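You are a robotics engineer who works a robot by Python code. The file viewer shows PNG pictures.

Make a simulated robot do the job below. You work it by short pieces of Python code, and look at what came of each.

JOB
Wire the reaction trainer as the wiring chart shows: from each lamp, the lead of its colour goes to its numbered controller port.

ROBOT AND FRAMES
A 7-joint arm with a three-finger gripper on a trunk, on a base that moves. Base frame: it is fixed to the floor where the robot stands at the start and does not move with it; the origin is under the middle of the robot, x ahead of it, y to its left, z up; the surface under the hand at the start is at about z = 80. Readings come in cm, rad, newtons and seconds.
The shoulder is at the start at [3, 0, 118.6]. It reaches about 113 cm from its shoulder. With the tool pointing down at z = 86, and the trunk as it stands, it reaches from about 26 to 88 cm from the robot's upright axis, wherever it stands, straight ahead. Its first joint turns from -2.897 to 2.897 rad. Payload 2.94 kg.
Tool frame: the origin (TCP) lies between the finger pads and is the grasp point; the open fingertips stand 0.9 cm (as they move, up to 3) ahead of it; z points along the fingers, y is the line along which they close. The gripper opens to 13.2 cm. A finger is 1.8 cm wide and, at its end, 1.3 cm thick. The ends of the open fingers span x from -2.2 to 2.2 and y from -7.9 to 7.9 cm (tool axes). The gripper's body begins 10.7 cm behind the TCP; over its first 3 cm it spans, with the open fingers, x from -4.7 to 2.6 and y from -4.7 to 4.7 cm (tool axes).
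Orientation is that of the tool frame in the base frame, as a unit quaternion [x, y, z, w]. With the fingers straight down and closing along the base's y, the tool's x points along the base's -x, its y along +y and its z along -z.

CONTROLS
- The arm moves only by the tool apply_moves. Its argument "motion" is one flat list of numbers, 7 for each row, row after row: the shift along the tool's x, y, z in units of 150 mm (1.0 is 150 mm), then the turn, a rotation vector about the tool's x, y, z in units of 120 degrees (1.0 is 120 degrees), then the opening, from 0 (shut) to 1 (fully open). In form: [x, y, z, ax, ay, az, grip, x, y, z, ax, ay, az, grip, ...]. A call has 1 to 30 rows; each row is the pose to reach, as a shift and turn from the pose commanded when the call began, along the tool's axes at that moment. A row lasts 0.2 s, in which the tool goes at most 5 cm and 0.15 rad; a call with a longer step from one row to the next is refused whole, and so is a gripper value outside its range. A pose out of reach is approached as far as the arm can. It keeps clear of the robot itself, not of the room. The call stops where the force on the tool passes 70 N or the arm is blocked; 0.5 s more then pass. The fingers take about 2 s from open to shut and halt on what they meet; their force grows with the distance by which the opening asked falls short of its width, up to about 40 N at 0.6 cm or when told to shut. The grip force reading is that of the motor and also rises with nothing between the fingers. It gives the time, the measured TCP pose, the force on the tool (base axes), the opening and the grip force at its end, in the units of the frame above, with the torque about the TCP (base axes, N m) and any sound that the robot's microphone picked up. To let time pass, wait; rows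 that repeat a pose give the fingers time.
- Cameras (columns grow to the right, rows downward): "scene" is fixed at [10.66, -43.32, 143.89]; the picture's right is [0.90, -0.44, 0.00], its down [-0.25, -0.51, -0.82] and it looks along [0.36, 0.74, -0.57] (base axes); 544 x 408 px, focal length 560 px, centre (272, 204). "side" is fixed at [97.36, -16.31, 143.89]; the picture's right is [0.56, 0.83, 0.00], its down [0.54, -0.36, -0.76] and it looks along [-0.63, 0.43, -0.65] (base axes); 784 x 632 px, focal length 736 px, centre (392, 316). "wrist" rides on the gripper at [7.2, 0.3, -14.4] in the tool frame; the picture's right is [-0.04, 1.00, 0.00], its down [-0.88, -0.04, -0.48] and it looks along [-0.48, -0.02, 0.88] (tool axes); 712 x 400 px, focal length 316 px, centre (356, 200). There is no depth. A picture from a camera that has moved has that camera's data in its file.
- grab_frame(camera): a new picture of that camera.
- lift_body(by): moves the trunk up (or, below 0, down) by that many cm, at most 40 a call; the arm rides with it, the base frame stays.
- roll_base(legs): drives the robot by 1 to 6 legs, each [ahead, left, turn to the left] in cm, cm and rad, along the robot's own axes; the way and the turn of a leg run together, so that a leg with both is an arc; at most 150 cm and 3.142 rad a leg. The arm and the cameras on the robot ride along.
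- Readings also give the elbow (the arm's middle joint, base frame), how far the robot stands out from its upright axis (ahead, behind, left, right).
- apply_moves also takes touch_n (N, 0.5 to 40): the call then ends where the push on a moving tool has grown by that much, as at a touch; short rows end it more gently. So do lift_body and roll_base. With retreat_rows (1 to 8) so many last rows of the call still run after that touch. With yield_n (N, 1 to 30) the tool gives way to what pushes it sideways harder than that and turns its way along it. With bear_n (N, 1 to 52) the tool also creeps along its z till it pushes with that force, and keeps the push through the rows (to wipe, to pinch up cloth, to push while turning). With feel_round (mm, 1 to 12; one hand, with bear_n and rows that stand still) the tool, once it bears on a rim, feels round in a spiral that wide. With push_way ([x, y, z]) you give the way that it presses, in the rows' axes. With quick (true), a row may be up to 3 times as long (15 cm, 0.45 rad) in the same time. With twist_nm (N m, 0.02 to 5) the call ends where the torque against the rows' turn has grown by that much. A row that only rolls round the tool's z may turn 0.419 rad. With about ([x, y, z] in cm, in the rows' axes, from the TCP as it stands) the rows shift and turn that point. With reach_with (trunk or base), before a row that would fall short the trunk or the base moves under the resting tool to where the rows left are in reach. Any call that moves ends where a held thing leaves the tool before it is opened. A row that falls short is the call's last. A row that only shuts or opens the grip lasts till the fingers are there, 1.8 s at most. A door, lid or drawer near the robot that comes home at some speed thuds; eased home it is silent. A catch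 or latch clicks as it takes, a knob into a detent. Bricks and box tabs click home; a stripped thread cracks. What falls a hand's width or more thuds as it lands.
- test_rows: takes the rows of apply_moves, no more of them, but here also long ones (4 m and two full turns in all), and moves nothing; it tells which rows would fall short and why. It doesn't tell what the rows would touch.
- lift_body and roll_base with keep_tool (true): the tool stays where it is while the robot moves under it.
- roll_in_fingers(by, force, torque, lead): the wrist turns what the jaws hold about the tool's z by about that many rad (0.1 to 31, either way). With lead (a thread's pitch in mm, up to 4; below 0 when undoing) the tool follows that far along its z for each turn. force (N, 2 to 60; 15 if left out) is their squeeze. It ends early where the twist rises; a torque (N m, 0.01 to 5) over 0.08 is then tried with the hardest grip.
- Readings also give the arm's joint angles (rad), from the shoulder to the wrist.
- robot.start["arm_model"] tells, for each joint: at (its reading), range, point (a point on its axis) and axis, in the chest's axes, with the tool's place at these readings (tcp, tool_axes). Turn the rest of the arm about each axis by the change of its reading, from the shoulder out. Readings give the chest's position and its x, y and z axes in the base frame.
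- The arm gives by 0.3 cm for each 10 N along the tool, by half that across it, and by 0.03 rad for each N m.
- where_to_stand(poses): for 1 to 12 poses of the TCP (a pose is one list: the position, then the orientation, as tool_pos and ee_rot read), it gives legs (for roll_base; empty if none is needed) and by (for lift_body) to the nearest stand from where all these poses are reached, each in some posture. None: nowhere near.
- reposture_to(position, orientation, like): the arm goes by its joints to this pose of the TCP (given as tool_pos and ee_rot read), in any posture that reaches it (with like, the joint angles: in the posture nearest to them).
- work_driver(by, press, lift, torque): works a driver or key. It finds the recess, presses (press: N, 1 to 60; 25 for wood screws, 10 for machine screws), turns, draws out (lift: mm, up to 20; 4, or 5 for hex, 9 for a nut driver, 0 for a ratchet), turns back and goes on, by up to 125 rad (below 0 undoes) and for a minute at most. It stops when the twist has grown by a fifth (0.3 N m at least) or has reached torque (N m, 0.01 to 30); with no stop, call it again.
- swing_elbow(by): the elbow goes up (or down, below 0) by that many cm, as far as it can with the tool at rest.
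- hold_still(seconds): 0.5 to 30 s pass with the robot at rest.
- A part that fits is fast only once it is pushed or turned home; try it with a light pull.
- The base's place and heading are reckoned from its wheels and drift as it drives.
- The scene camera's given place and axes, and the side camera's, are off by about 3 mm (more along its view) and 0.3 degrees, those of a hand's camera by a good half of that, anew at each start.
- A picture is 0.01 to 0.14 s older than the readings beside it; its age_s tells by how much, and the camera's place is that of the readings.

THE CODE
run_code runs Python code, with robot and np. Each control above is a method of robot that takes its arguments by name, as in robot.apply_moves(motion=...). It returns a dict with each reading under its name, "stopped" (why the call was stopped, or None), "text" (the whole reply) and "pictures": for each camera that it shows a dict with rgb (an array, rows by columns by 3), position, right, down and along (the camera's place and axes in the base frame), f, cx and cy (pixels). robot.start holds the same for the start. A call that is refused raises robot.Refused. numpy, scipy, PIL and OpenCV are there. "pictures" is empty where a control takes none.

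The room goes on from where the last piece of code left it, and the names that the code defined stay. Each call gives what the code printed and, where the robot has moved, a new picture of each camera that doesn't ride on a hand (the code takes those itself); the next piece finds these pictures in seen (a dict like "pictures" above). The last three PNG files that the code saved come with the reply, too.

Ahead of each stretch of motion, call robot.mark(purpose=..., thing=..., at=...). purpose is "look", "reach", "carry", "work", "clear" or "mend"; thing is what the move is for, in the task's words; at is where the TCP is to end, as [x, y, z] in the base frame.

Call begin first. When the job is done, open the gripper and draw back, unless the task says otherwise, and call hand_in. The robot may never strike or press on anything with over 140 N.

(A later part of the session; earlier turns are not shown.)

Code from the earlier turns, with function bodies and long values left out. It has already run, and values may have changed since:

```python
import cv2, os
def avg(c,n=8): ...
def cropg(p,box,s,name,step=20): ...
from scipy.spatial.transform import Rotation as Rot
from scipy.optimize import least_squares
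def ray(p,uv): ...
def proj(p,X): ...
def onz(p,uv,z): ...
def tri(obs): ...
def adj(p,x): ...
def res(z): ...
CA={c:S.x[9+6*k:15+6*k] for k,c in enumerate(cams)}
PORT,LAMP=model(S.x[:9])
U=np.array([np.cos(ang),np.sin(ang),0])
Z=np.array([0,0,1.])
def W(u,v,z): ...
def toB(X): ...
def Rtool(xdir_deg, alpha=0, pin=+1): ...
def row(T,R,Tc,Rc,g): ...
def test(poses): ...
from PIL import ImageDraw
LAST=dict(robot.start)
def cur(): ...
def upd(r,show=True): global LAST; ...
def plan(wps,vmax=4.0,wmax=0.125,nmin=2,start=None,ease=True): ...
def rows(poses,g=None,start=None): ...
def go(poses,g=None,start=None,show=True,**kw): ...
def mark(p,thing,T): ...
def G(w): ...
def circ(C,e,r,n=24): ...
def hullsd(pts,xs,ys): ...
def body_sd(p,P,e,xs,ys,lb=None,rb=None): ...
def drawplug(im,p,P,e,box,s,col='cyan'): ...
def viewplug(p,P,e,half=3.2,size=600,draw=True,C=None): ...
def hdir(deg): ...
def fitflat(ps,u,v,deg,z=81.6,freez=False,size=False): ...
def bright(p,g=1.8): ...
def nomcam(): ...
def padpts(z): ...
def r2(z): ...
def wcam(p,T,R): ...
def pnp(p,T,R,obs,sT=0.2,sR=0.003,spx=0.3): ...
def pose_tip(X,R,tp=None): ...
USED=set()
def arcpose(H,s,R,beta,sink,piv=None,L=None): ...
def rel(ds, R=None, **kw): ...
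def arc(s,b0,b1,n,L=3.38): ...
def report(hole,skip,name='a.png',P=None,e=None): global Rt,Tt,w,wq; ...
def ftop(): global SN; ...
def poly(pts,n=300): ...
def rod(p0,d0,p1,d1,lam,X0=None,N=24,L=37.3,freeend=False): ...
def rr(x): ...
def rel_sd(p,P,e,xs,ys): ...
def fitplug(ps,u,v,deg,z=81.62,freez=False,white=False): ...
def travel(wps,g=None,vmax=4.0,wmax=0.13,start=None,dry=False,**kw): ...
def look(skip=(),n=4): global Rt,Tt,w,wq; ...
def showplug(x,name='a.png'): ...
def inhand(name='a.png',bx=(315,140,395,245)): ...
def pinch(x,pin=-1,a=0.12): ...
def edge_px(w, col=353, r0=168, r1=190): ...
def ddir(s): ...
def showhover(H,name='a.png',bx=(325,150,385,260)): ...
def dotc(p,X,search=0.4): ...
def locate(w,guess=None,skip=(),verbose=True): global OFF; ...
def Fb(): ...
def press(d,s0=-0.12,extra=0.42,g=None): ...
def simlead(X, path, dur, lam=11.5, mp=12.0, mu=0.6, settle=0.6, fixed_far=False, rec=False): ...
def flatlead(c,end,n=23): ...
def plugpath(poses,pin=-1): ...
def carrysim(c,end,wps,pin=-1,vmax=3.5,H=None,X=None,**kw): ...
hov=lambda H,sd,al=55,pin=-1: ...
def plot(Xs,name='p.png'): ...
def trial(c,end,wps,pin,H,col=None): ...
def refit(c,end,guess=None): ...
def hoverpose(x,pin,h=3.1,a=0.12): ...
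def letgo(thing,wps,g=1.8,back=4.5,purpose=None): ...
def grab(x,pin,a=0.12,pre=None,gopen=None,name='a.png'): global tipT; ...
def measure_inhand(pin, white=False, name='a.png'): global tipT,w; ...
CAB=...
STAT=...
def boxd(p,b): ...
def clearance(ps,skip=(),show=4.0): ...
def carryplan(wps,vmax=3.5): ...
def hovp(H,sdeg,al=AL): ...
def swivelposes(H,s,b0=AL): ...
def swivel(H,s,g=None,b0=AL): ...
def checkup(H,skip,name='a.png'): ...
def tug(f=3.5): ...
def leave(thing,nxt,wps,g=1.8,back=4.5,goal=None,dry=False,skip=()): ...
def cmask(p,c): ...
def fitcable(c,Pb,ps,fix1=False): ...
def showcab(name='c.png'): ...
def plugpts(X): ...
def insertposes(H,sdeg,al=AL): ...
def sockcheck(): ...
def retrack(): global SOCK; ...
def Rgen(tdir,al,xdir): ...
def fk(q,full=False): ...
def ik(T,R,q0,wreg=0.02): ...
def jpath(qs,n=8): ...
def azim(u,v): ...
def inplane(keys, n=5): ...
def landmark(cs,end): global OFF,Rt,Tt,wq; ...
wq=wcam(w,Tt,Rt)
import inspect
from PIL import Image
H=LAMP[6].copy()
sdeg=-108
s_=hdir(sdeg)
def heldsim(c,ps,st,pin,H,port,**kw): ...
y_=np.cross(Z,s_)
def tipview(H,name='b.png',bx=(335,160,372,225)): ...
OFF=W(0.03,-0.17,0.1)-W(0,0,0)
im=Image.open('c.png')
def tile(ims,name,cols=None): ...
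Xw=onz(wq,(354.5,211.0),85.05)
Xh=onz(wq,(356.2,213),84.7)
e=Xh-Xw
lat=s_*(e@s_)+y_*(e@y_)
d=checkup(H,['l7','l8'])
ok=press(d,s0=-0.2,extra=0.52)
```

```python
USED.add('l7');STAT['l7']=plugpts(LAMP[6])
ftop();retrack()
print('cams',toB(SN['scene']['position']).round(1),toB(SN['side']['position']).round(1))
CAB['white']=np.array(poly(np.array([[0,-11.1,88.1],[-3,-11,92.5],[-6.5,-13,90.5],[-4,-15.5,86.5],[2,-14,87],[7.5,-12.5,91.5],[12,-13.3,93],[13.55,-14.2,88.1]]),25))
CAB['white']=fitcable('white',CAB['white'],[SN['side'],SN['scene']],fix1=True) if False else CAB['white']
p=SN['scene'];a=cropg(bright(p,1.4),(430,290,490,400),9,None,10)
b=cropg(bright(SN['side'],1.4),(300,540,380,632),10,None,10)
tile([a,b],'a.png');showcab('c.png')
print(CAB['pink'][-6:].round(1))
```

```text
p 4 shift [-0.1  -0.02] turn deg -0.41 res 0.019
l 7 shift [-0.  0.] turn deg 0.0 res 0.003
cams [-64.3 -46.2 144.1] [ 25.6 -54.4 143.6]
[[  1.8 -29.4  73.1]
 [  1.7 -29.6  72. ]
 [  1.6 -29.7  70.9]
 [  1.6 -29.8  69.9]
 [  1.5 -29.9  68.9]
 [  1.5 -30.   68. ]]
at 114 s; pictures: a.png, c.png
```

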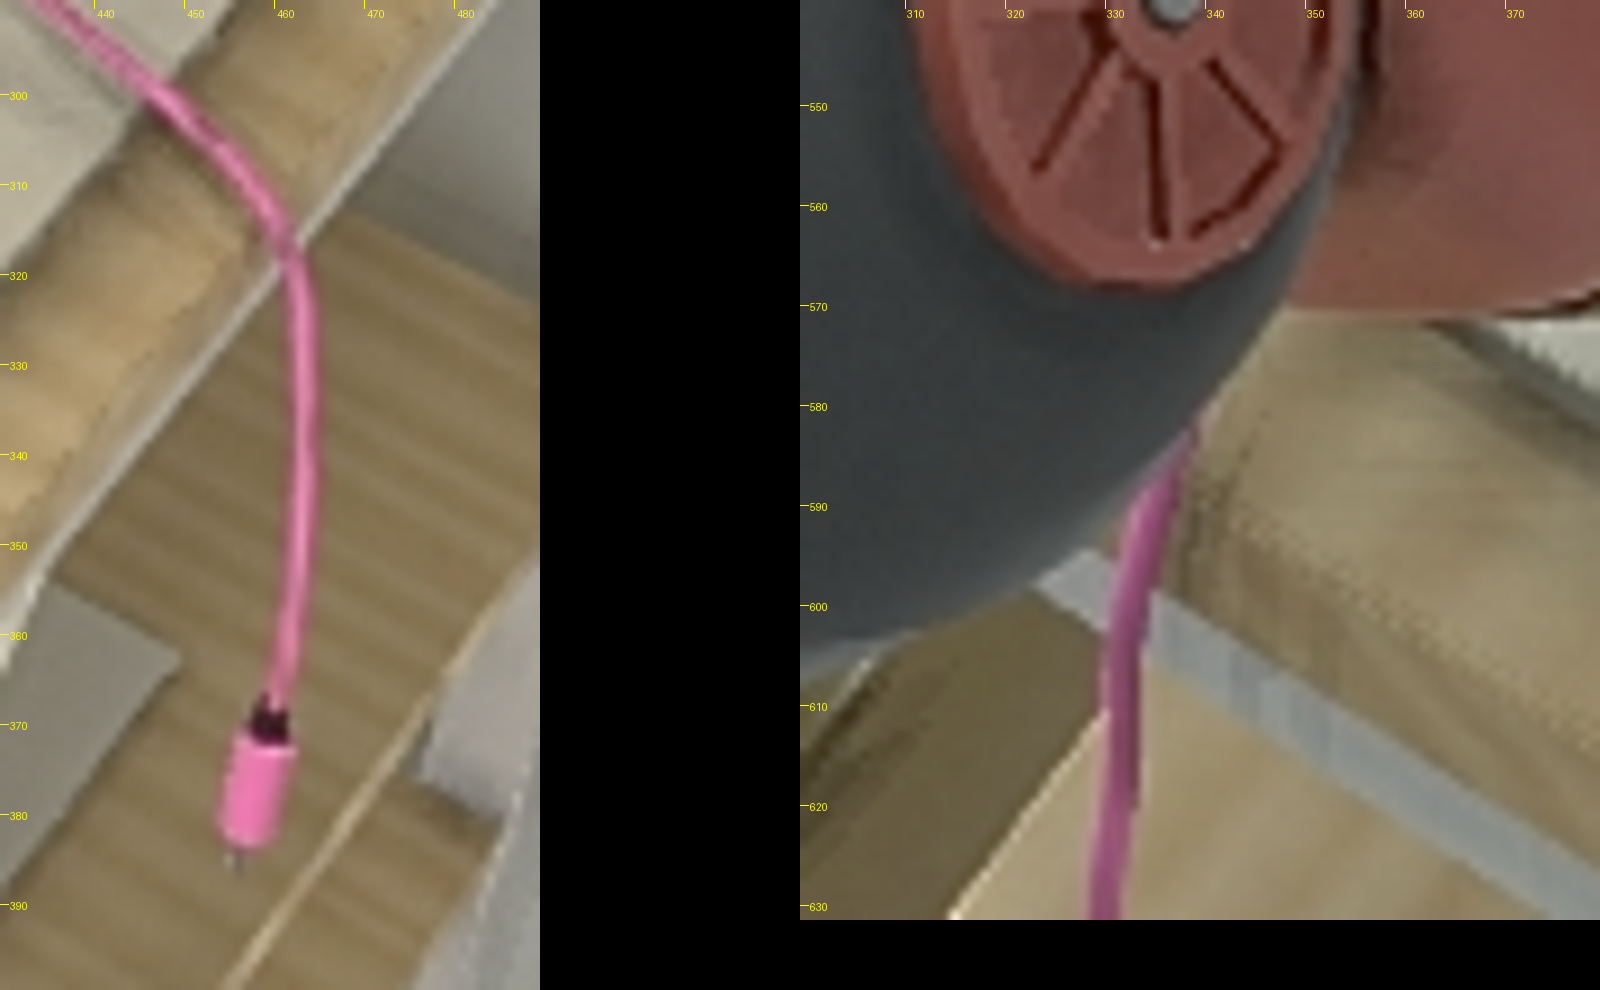

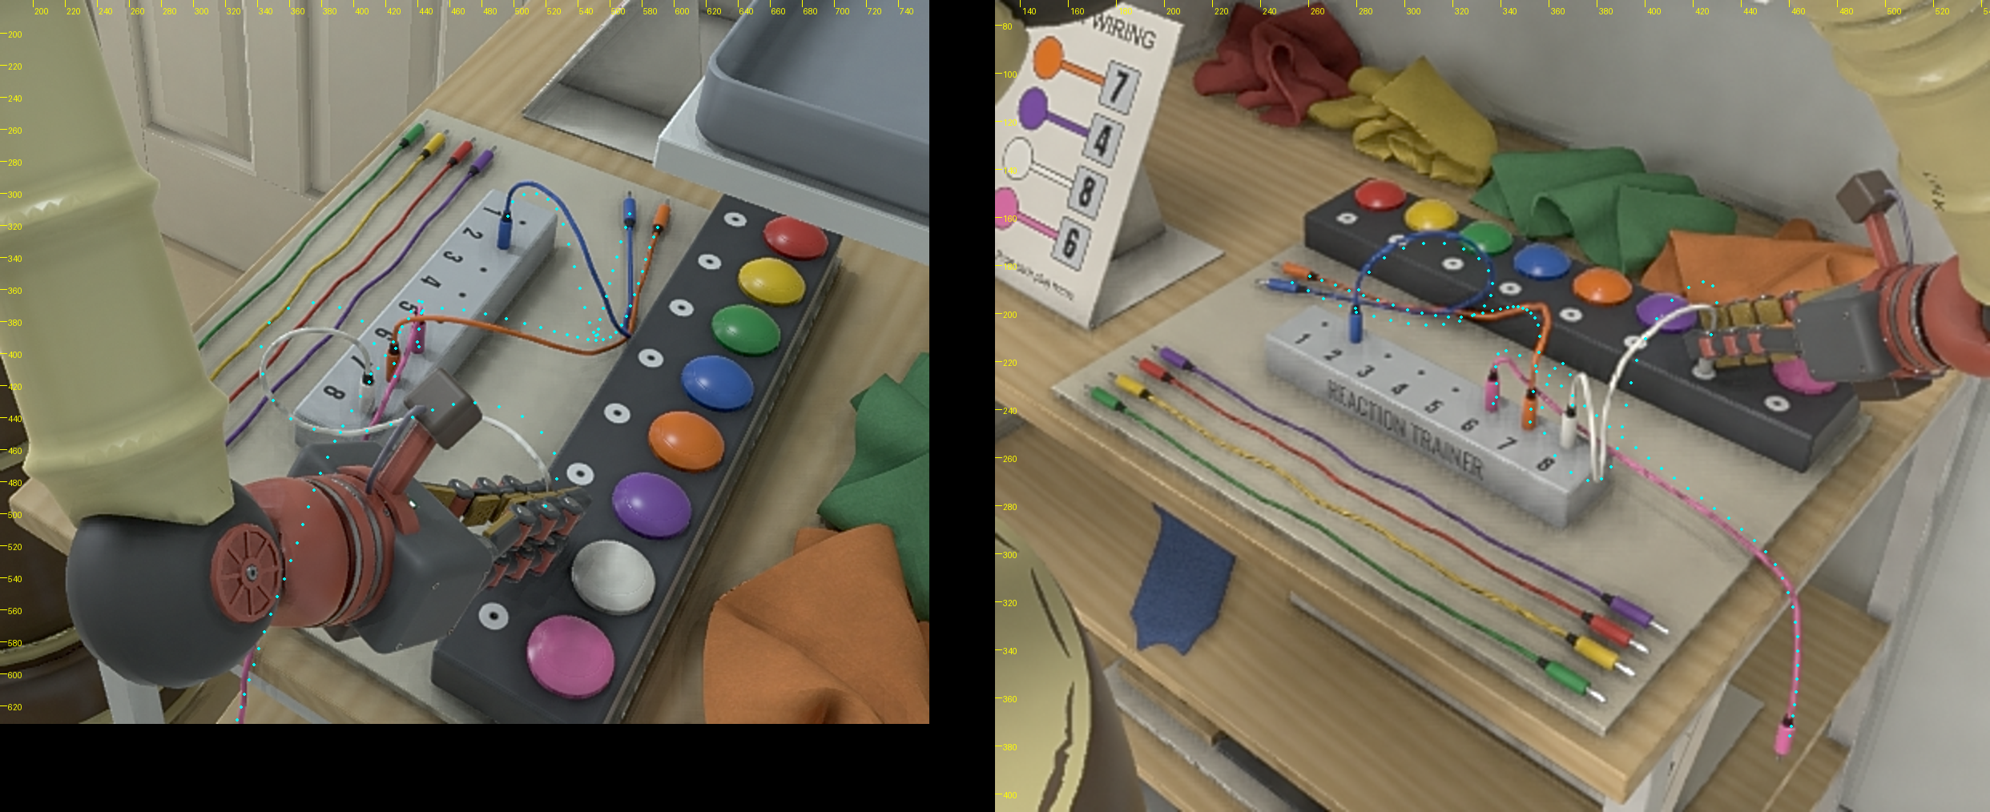

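```python
p=SN['scene'];dr=ray(p,(459.0,372.2));dr=dr[1] if isinstance(dr,tuple) else dr;c0=np.array(p['position'])
cb=toB(c0);db=toB(c0+dr)-cb
for uu in(1.2,2.0,2.8): print((cb+db*(uu-cb[0])/db[0]).round(2))
Pr=W(*(cb+db*(1.9-cb[0])/db[0]))
pivT=np.array([-0.5,-0.03,2.4])
Rg=Rtool(-100,55,-1);Tg=Pr-Z*0.42-Rg@pivT;pre=Tg-Rg[:,2]*5.0
print('grasp',toB(Tg),'pre',toB(pre))
wps=[(W(8,-28,91.5),Rtool(-104,55,-1)),(W(2.5,-35,83),Rg),(pre,Rg)]
leave("white lead's plug","pink lead's hanging plug",wps,g=2.4,goal=Tg,dry=True,skip=('l7',))
print(robot.test_rows(motion=rows([(pre,Rg),(Tg,Rg)],start=(cur()[0]+OFF,cur()[1])))['text'])
q=np.array(LAST['joint angles'])
for T,R in wps+[(Tg,Rg)]:
    o=ik(T,R,q);q=o[0] if isinstance(o,tuple) else o;print(toB(T).round(1),np.round(q,2))
```

```text
[  1.2  -29.76  68.97]
[  2.   -29.55  68.06]
[  2.8  -29.35  67.14]
grasp [  1.638 -31.239  69.538] pre [  0.927 -35.272  72.405]
{'pink': (2.2, 'fing', 8.0), 'panel': (3.6, 'fing', 0.0)}
15 every row is in reach
every row is in reach
[  8.  -28.   91.5] [0.28 0.93 0.44 0.96 0.85 1.42 0.72]
[  2.5 -35.   83. ] [0.39 1.15 0.38 0.81 0.74 1.51 0.63]
[  0.9 -35.3  72.4] [0.41 1.38 0.35 0.67 0.73 1.48 0.58]
[  1.6 -31.2  69.5] [0.36 1.37 0.39 0.7  0.76 1.41 0.56]
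at 114 s; pictures: scene, side
```

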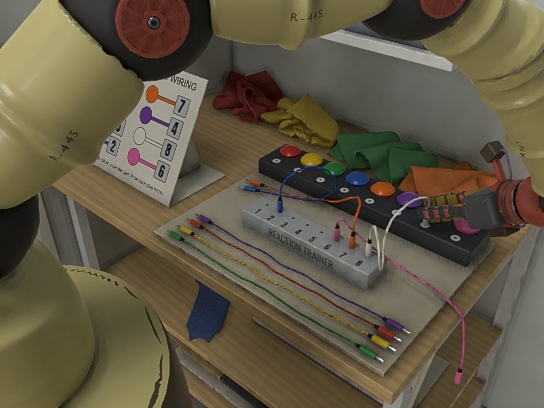

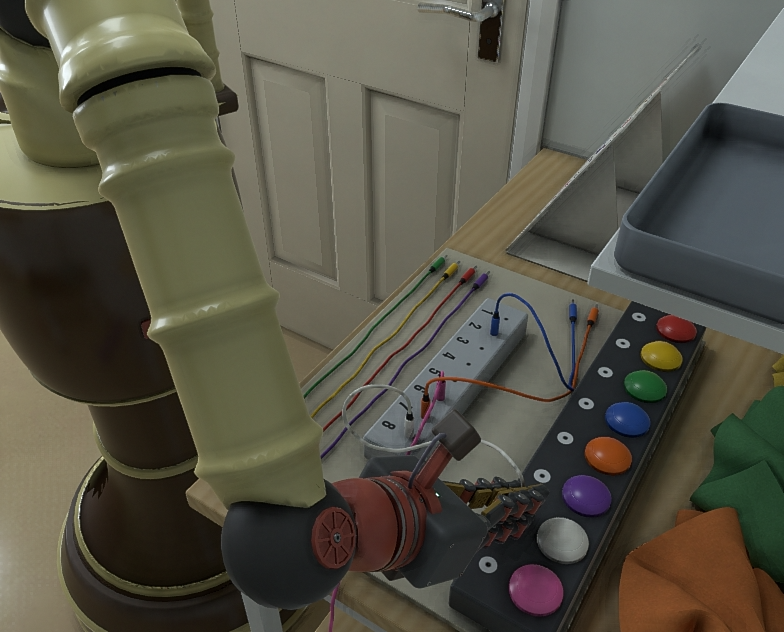

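```python
q=np.array(LAST['joint angles'])
for T,R in wps+[(Tg,Rg)]:
    o=ik(T,R,q);q=o[0] if isinstance(o,tuple) else o;pts=fk(q,True)[2];print([tuple(toB(a).round(0)) for a in (pts[1],pts[3],pts[5])])
    el,wr=toB(pts[3]),toB(pts[5]);S=el+np.linspace(0,1,30)[:,None]*(wr-el);print('forearm axis to table',boxd(S,(-17.6,60,-26.7,100,60,81.1)).min().round(1))
print(LAST['elbow'],toB(np.array(LAST['elbow'])))
def leave(thing,nxt,wps,g=1.6,back=4.5,goal=None,dry=False,skip=(),g2=None):
    rest,R=cur();rest=rest+OFF;T=rest-Z*0.03*Fb()[2]
    ps=[(rest,R)]*3+plan([(rest-R[:,2]*back,R)]+wps,4.0,0.13,start=(rest,R));clearance(ps[6:],skip)
    t=robot.test_rows(motion=rows(ps[:30],G(g),(T,R)))['text'];print(len(ps),t)
    if dry or not t.startswith('every'): return
    k=7;mark('clear',thing,ps[k-1][0]);go(ps[:k],G(g),start=(T,R),show=False)
    mark('reach',nxt,goal if goal is not None else ps[-1][0]-Z*3.1);return go(ps[k:],G(g2 or g),start=ps[k-1])
```

```text
[(np.float64(-54.0), np.float64(-3.0), np.float64(119.0)), (np.float64(-23.0), np.float64(-29.0), np.float64(132.0)), (np.float64(3.0), np.float64(-49.0), np.float64(107.0))]
forearm axis to table 34.3
[(np.float64(-54.0), np.float64(-3.0), np.float64(119.0)), (np.float64(-24.0), np.float64(-34.0), np.float64(124.0)), (np.float64(-1.0), np.float64(-57.0), np.float64(98.0))]
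forearm axis to table 33.8
[(np.float64(-54.0), np.float64(-3.0), np.float64(119.0)), (np.float64(-24.0), np.float64(-34.0), np.float64(115.0)), (np.float64(-3.0), np.float64(-57.0), np.float64(88.0))]
forearm axis to table 27.6
[(np.float64(-54.0), np.float64(-3.0), np.float64(119.0)), (np.float64(-23.0), np.float64(-33.0), np.float64(115.0)), (np.float64(-2.0), np.float64(-53.0), np.float64(85.0))]
forearm axis to table 23.8
[42.13, -3.99, 133.62] [-20.236 -21.659 133.62 ]
at 114 s; pictures: none, as the robot has not moved
```

```python
r=leave("white lead's plug","pink lead's hanging plug",wps,g=1.6,goal=Tg,skip=('l7',),g2=2.6)
ftop();w=avg('wrist',4);Image.fromarray(w['rgb']).save('w.png')
print(LAST['chest position'])
```

```text
{'pink': (2.2, 'fing', 8.0), 'panel': (3.6, 'fing', 0.0)}
15 every row is in reach
t 118.7 TCP(b) [  0.745 -35.471  72.28 ] F(b) [-0.203  1.062  0.4  ] M [0.03, 0.0, 0.0] open 2.56 gf 0.0 q [0.412, 1.354, 0.421, 0.604, 0.719, 1.494, 0.583] stop None
    joints allow a turn about the tool's z of: [2.443, -3.665]
[0.75, -0.11, 118.77]
at 119 s; pictures: scene, side, w.png
```

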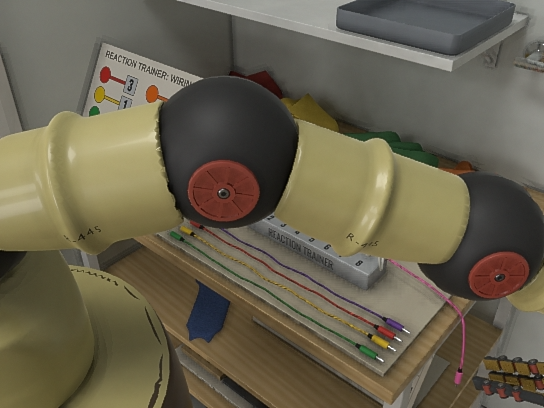

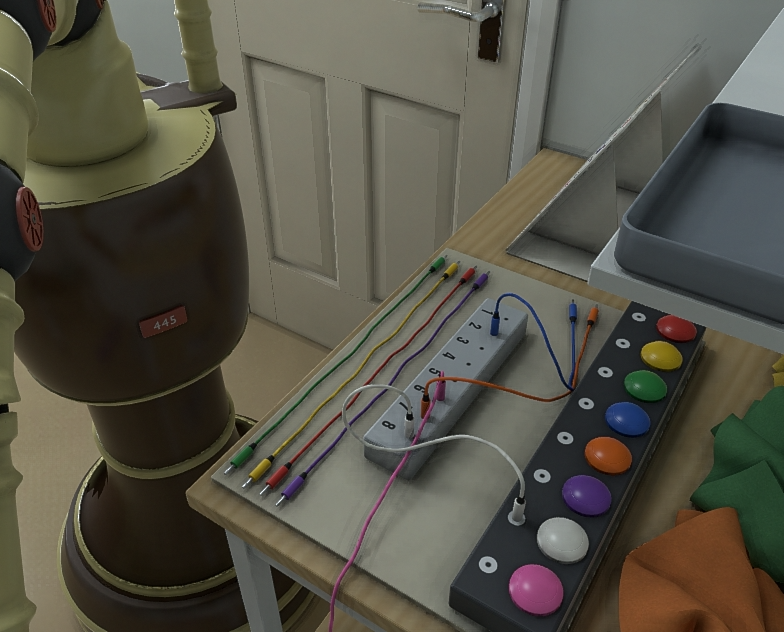

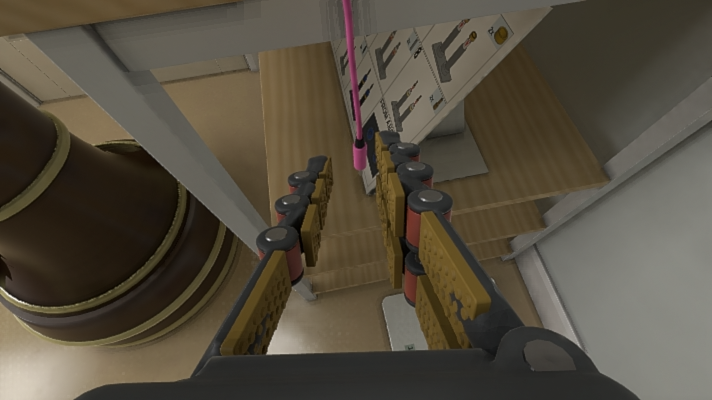

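```python
Tt=cur()[0]+OFF;Rt=cur()[1];w=avg('wrist',8);wq=wcam(w,Tt,Rt);SN['scene']=adj(avg('scene',10),CA['scene'])
a=cropg(bright(w,1.3),(340,115,380,185),14,None,10);b=cropg(bright(SN['scene'],1.3),(440,350,480,400),18,None,10)
tile([a,b],'a.png')
cropg(bright(w,1.5),(320,0,560,200),6,'b.png',50)
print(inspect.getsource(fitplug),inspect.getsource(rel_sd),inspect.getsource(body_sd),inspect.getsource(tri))
```

```text
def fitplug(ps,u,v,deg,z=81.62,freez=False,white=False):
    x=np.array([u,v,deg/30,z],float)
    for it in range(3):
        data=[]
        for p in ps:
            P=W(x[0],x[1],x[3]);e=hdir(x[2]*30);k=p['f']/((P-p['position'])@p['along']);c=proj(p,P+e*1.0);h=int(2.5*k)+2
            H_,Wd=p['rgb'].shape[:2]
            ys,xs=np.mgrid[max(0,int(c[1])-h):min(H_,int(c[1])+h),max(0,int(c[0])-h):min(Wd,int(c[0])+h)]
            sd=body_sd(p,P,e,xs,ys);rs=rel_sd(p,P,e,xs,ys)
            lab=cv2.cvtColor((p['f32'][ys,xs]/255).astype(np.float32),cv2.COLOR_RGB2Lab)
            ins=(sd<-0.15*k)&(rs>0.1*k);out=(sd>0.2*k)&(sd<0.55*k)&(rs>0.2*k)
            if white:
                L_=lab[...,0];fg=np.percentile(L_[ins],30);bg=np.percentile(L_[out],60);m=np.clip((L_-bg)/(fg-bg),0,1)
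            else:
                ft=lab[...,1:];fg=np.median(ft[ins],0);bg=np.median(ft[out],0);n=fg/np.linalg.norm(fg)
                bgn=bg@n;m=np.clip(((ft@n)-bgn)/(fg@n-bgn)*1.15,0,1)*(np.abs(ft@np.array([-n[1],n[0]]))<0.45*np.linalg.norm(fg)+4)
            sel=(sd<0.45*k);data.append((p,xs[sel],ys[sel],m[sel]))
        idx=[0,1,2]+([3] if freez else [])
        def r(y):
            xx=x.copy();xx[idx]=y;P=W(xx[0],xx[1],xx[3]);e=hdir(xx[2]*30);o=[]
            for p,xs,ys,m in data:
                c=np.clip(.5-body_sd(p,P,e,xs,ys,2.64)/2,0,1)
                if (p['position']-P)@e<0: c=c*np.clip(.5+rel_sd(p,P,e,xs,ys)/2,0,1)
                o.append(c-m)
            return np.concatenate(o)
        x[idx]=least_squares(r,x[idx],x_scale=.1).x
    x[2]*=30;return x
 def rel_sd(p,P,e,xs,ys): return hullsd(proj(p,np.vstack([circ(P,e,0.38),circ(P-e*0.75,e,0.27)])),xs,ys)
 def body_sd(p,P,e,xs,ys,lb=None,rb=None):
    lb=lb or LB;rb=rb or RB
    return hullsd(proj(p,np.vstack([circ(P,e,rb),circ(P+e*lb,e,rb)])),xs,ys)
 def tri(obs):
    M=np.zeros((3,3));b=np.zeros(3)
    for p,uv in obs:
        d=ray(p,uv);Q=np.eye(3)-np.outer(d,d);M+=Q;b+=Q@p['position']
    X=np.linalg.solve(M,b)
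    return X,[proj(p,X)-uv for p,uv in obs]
at 119 s; pictures: a.png, b.png
```

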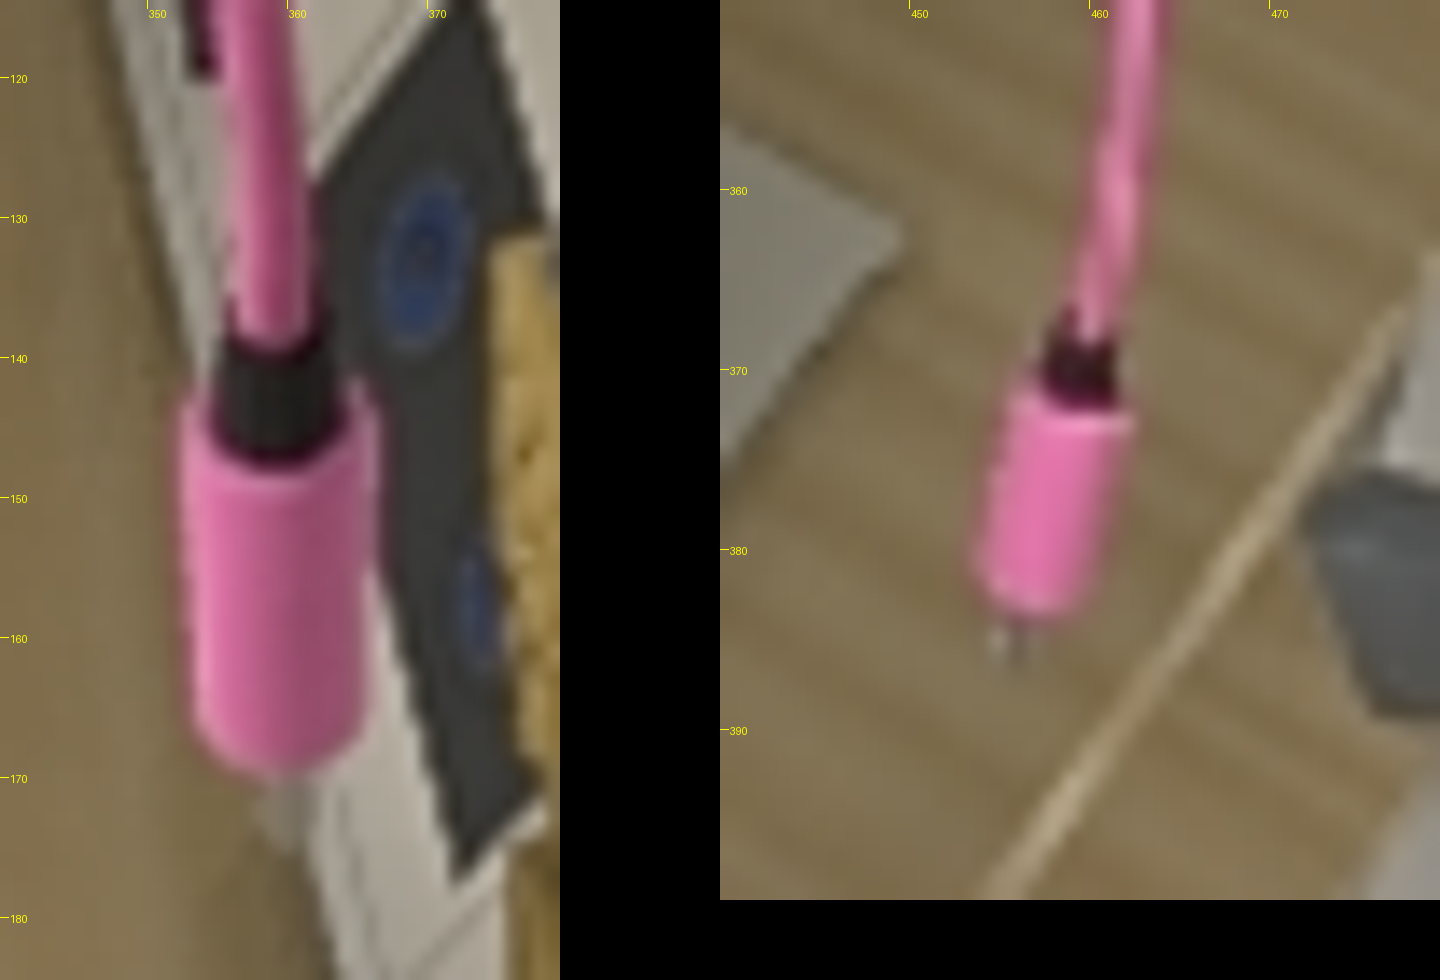

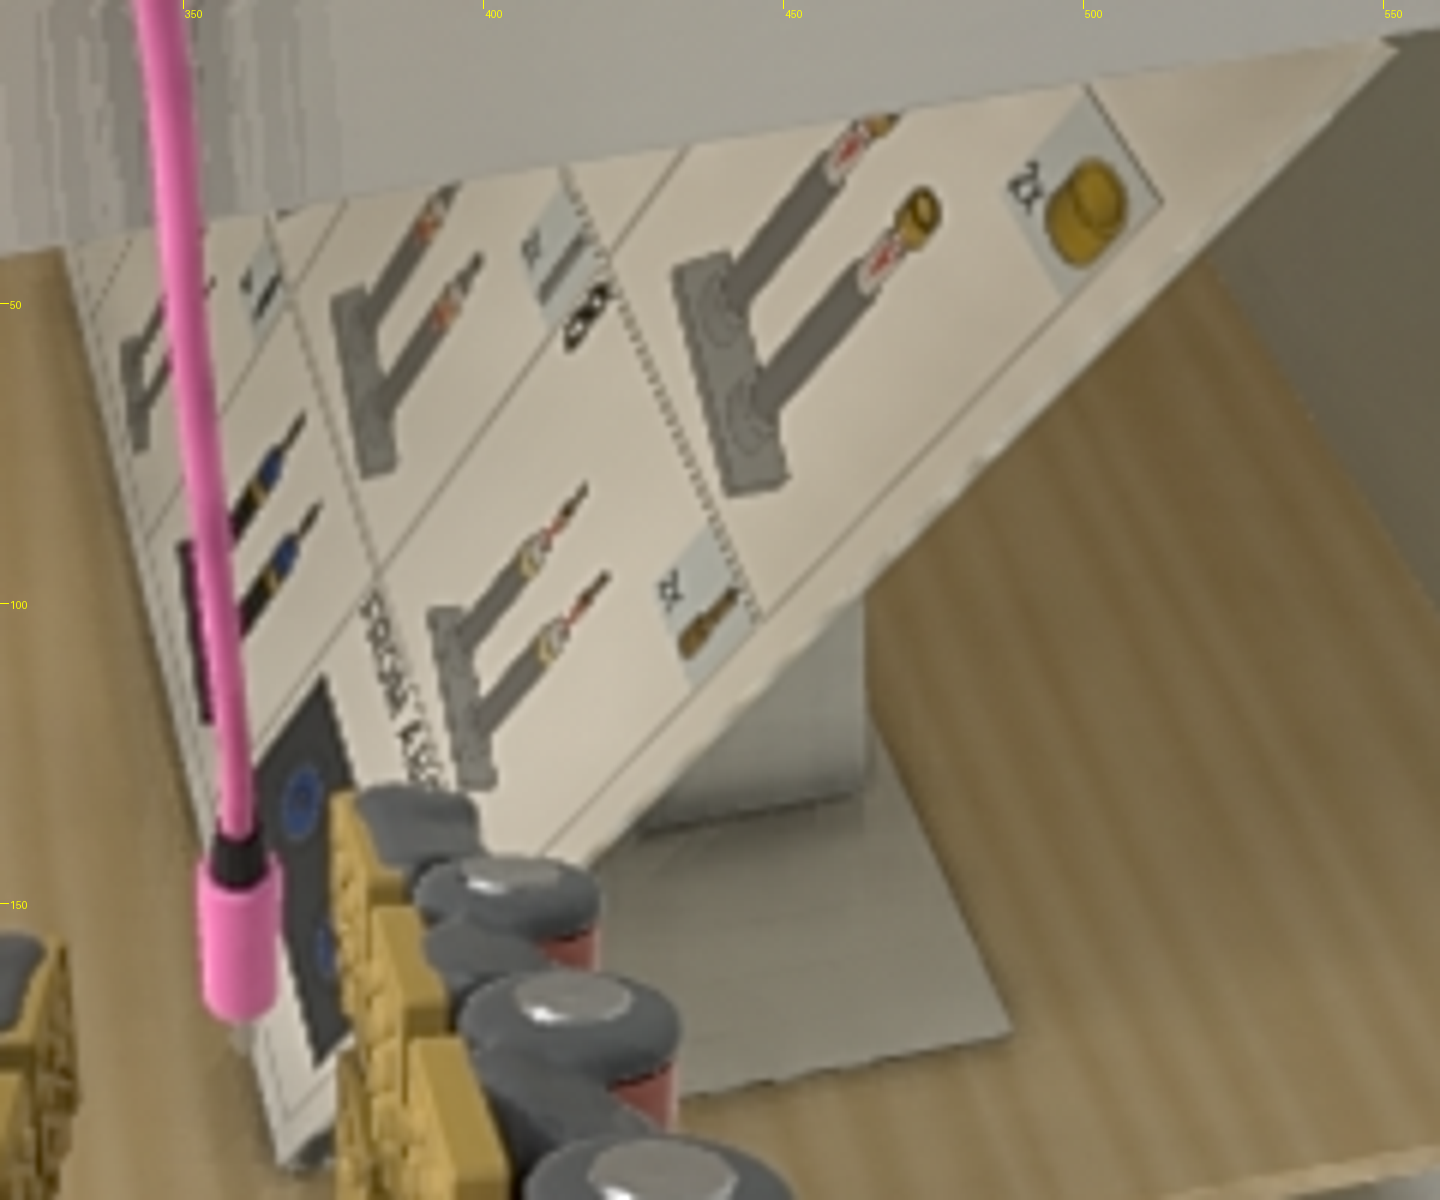

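```python
def fit3d(ps,P0,e0,wts=None):
    P=P0.copy();e=e0/np.linalg.norm(e0)
    for it in range(3):
        data=[]
        for p in ps:
            k=p['f']/((P-p['position'])@p['along']);c=proj(p,P+e*1.3);h=int(2.5*k)+2
            ys,xs=np.mgrid[int(c[1])-h:int(c[1])+h,int(c[0])-h:int(c[0])+h]
            sd=body_sd(p,P,e,xs,ys);rs=rel_sd(p,P,e,xs,ys)
            lab=cv2.cvtColor((p['f32'][ys,xs]/255).astype(np.float32),cv2.COLOR_RGB2Lab)
            ins=(sd<-0.15*k)&(rs>0.1*k);out=(sd>0.2*k)&(sd<0.55*k)&(rs>0.2*k)
            ft=lab[...,1];fg=np.median(ft[ins]);bg=np.median(ft[out]);m=np.clip((ft-bg)/(fg-bg)*1.1,0,1)
            sel=(sd<0.45*k);data.append((p,xs[sel],ys[sel],m[sel]))
        a=np.cross(e,U);a/=np.linalg.norm(a);b=np.cross(e,a)
        def un(y): ee=e+a*y[3]/3+b*y[4]/3;return P+y[:3],ee/np.linalg.norm(ee)
        def r(y):
            PP,ee=un(y);o=[]
            for p,xs,ys,m in data:
                c=np.clip(.5-body_sd(p,PP,ee,xs,ys,2.64)/2,0,1)*np.clip(.5+rel_sd(p,PP,ee,xs,ys)/2,0,1);o.append(c-m)
            return np.concatenate(o)
        P,e=un(least_squares(r,np.zeros(5)+1e-3,x_scale=.1).x)
    return P,e
Pr,res_=tri([(wq,(359.2,144.5)),(SN['scene'],(459.1,371.8))]);print(toB(Pr),res_)
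Pf,res_=tri([(wq,(359.4,165)),(SN['scene'],(456.6,381.8))]);print(toB(Pf),res_)
P_,e_=fit3d([wq,SN['scene']],Pr,Pf-Pr);print('both',toB(P_),toB(P_+e_)-toB(P_),'tool',(P_-Tt)@Rt,e_@Rt)
P2,e2=fit3d([wq],P_,e_);print('wrist',toB(P2),toB(P2+e2)-toB(P2),'tool',(P2-Tt)@Rt,e2@Rt)
tile([viewplug(bright(wq,1.3),P_,e_,half=4,size=800),viewplug(bright(SN['scene'],1.3),P_,e_,half=4,size=800)],'a.png')
```

```text
[  2.344 -29.455  67.784] [array([-0.079,  0.251]), array([-0.013, -0.127])]
[  2.293 -29.548  65.249] [array([ 0.075, -0.287]), array([0.082, 0.129])]
both [  2.359 -29.464  67.952] [-0.042 -0.045 -0.998] tool [-0.03   0.397  7.757] [-0.846 -0.035  0.531]
wrist [  2.31  -29.806  68.406] [-0.043 -0.016 -0.999] tool [0.143 0.407 7.214] [-0.831 -0.04   0.555]
at 119 s; pictures: a.png
```

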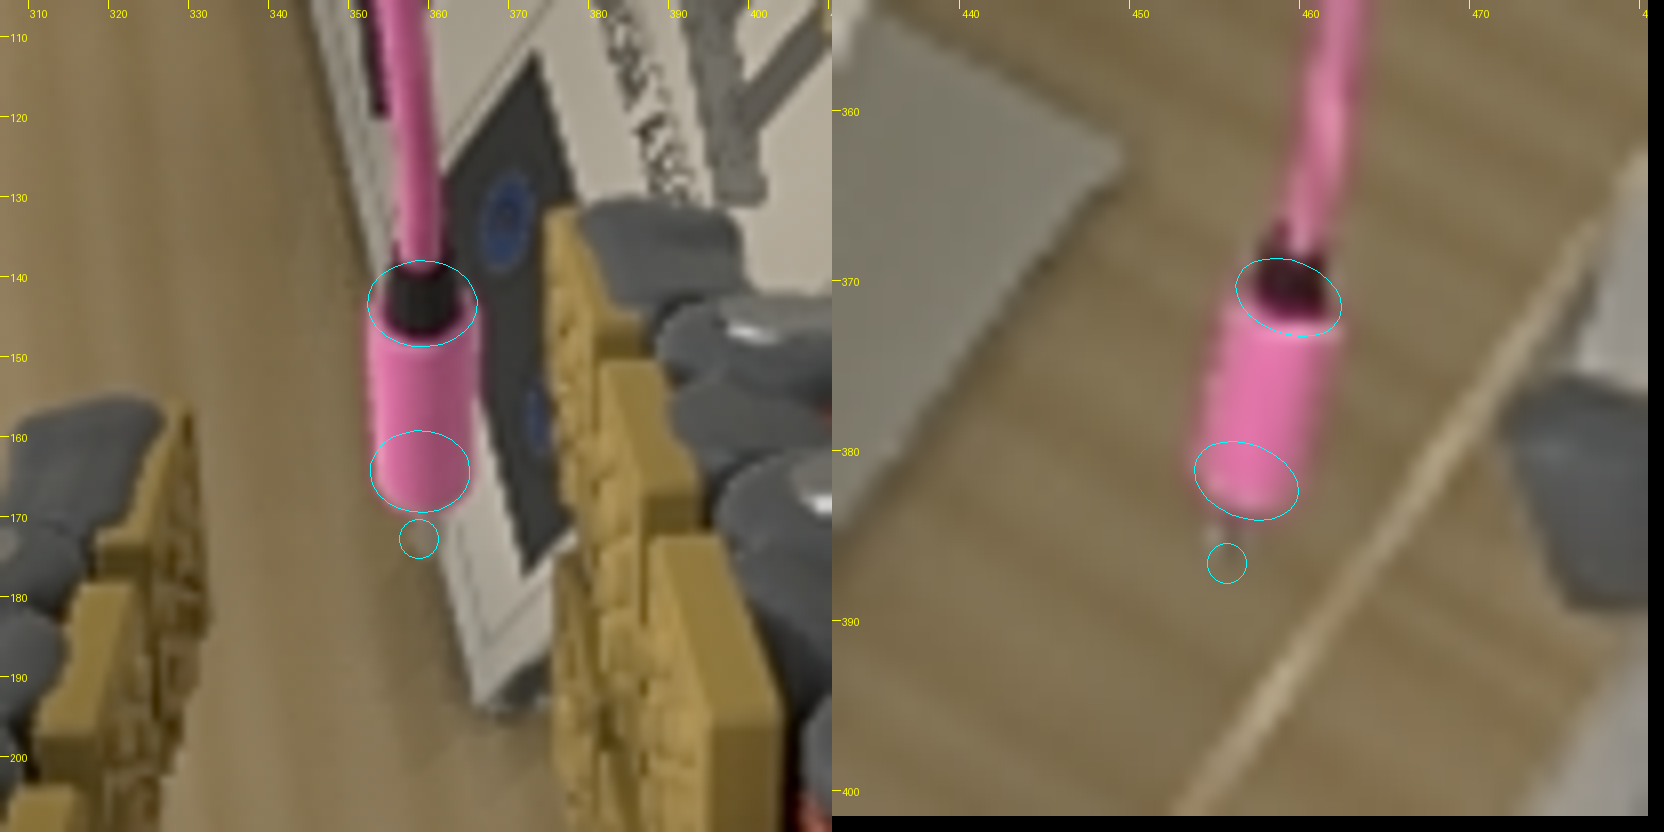

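```python
def showtips(p,T,R,op,name='a.png',P=None,e=None,half=45):
    c=proj(p,T+R[:,2]*2.9);bx=(int(c[0]-half),int(c[1]-half*0.7),min(int(c[0]+half),p['rgb'].shape[1]),min(int(c[1]+half*0.7),p['rgb'].shape[0]));s=900//half
    im=cropg(bright(p,1.4),bx,s,None,10);d=ImageDraw.Draw(im)
    for x0,x1,sg in((-0.9,0.9,-1),(0.4,2.2,1),(-2.2,-0.4,1)):
        for yy in(op/2,):
            X=np.array([[x0,sg*yy,0.8],[x0,sg*yy,2.9],[x1,sg*yy,2.9],[x1,sg*yy,0.8]])@R.T+T
            d.line([tuple(a) for a in (proj(p,X)+.5-np.array(bx[:2]))*s],fill='red' if sg<0 else 'lime')
    if P is not None: drawplug(im,p,P,e,bx,s)
    im.save(name)
showtips(SN['scene'],Tt,Rt,2.56,P=P_,e=e_)
```

```text
at 119 s; pictures: a.png
```

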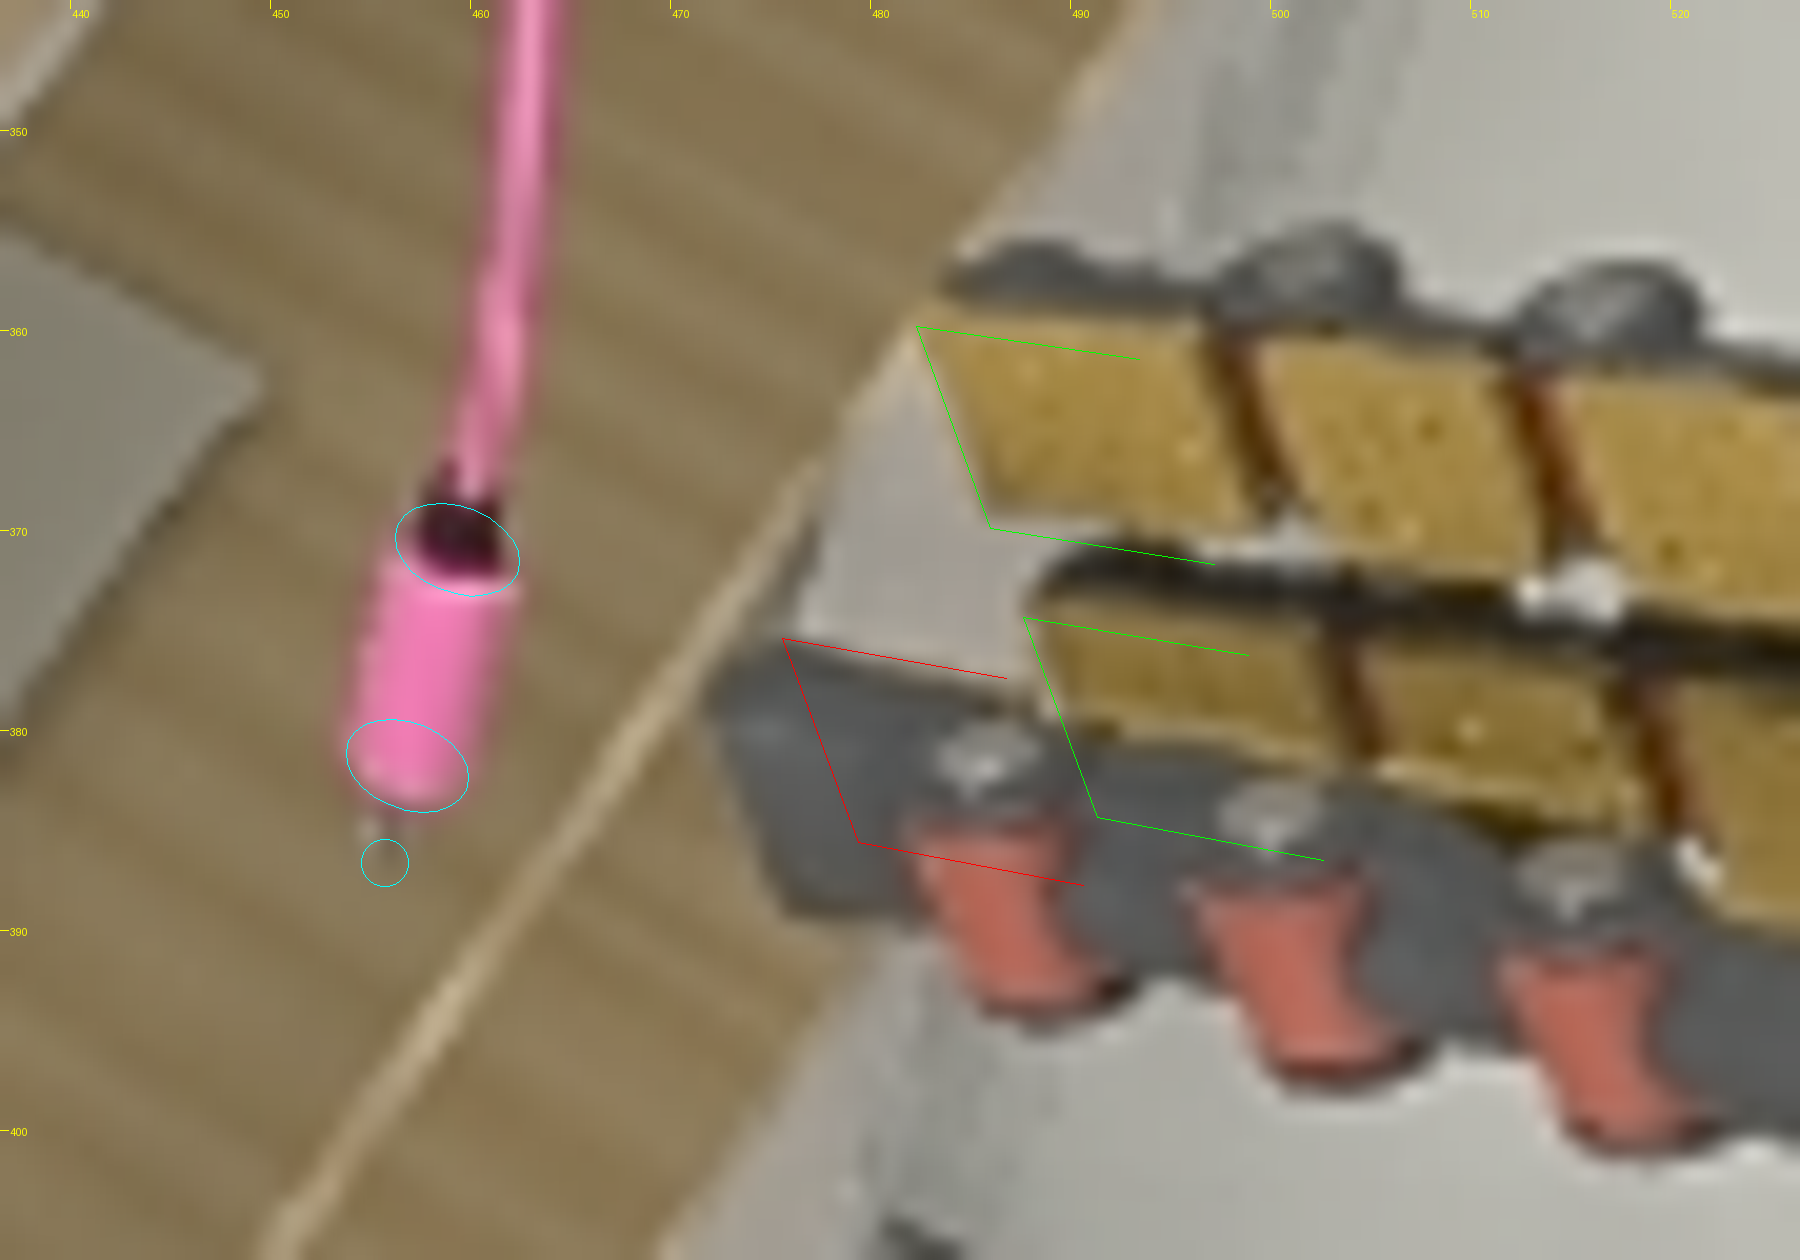

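```python
eT=np.array([-np.cos(np.radians(35)),-0.013,np.sin(np.radians(35))]);eT/=np.linalg.norm(eT)
ax=np.cross(Rt@eT,e_);Rg=Rot.from_rotvec(ax).as_matrix()@Rt;print(np.degrees(np.linalg.norm(ax)))
Pm=P_*0.85+P2*0.15;Tg=Pm+e_*0.4-Rg@np.array([-0.5,-0.03,2.25])
mark('reach',"pink lead's hanging plug",Tg)
D=Tg-Tt;latD=Rt[:,1]*(D@Rt[:,1])
ps=[(Tt+(D-latD)*a+latD*b,Rg) for a,b in((0.2,.5),(0.5,1),(0.78,1),(0.94,1),(1,1))]
r=go(ps,[G(2.6),G(2.4),G(2.2),G(2.0),G(1.9)],start=(Tt,Rt))
Tt=cur()[0]+OFF;Rt=cur()[1];w=avg('wrist',6);wq=wcam(w,Tt,Rt);SN['scene']=adj(avg('scene',8),CA['scene'])
showtips(SN['scene'],Tt,Rt,LAST['opening'],'b.png',P=P_,e=e_,half=30)
bx=(325,145,385,235);im=cropg(bright(w,1.3),bx,11,None,10);im2=im.copy();drawplug(im2,wq,Pm,e_,bx,11);tile([im,im2],'a.png')
print((Pm-Tt)@Rt)
```

```text
3.1370366892621413
t 120.2 TCP(b) [  2.142 -30.59   69.31 ] F(b) [-0.475  0.417  0.   ] M [0.0, 0.01, -0.01] open 1.96 gf 0.0 q [0.34, 1.321, 0.475, 0.656, 0.737, 1.375, 0.593] stop None
    joints allow a turn about the tool's z of: [2.443, -3.665]
[-0.39  -0.116  1.86 ]
at 120 s; pictures: scene, side, b.png, a.png
```

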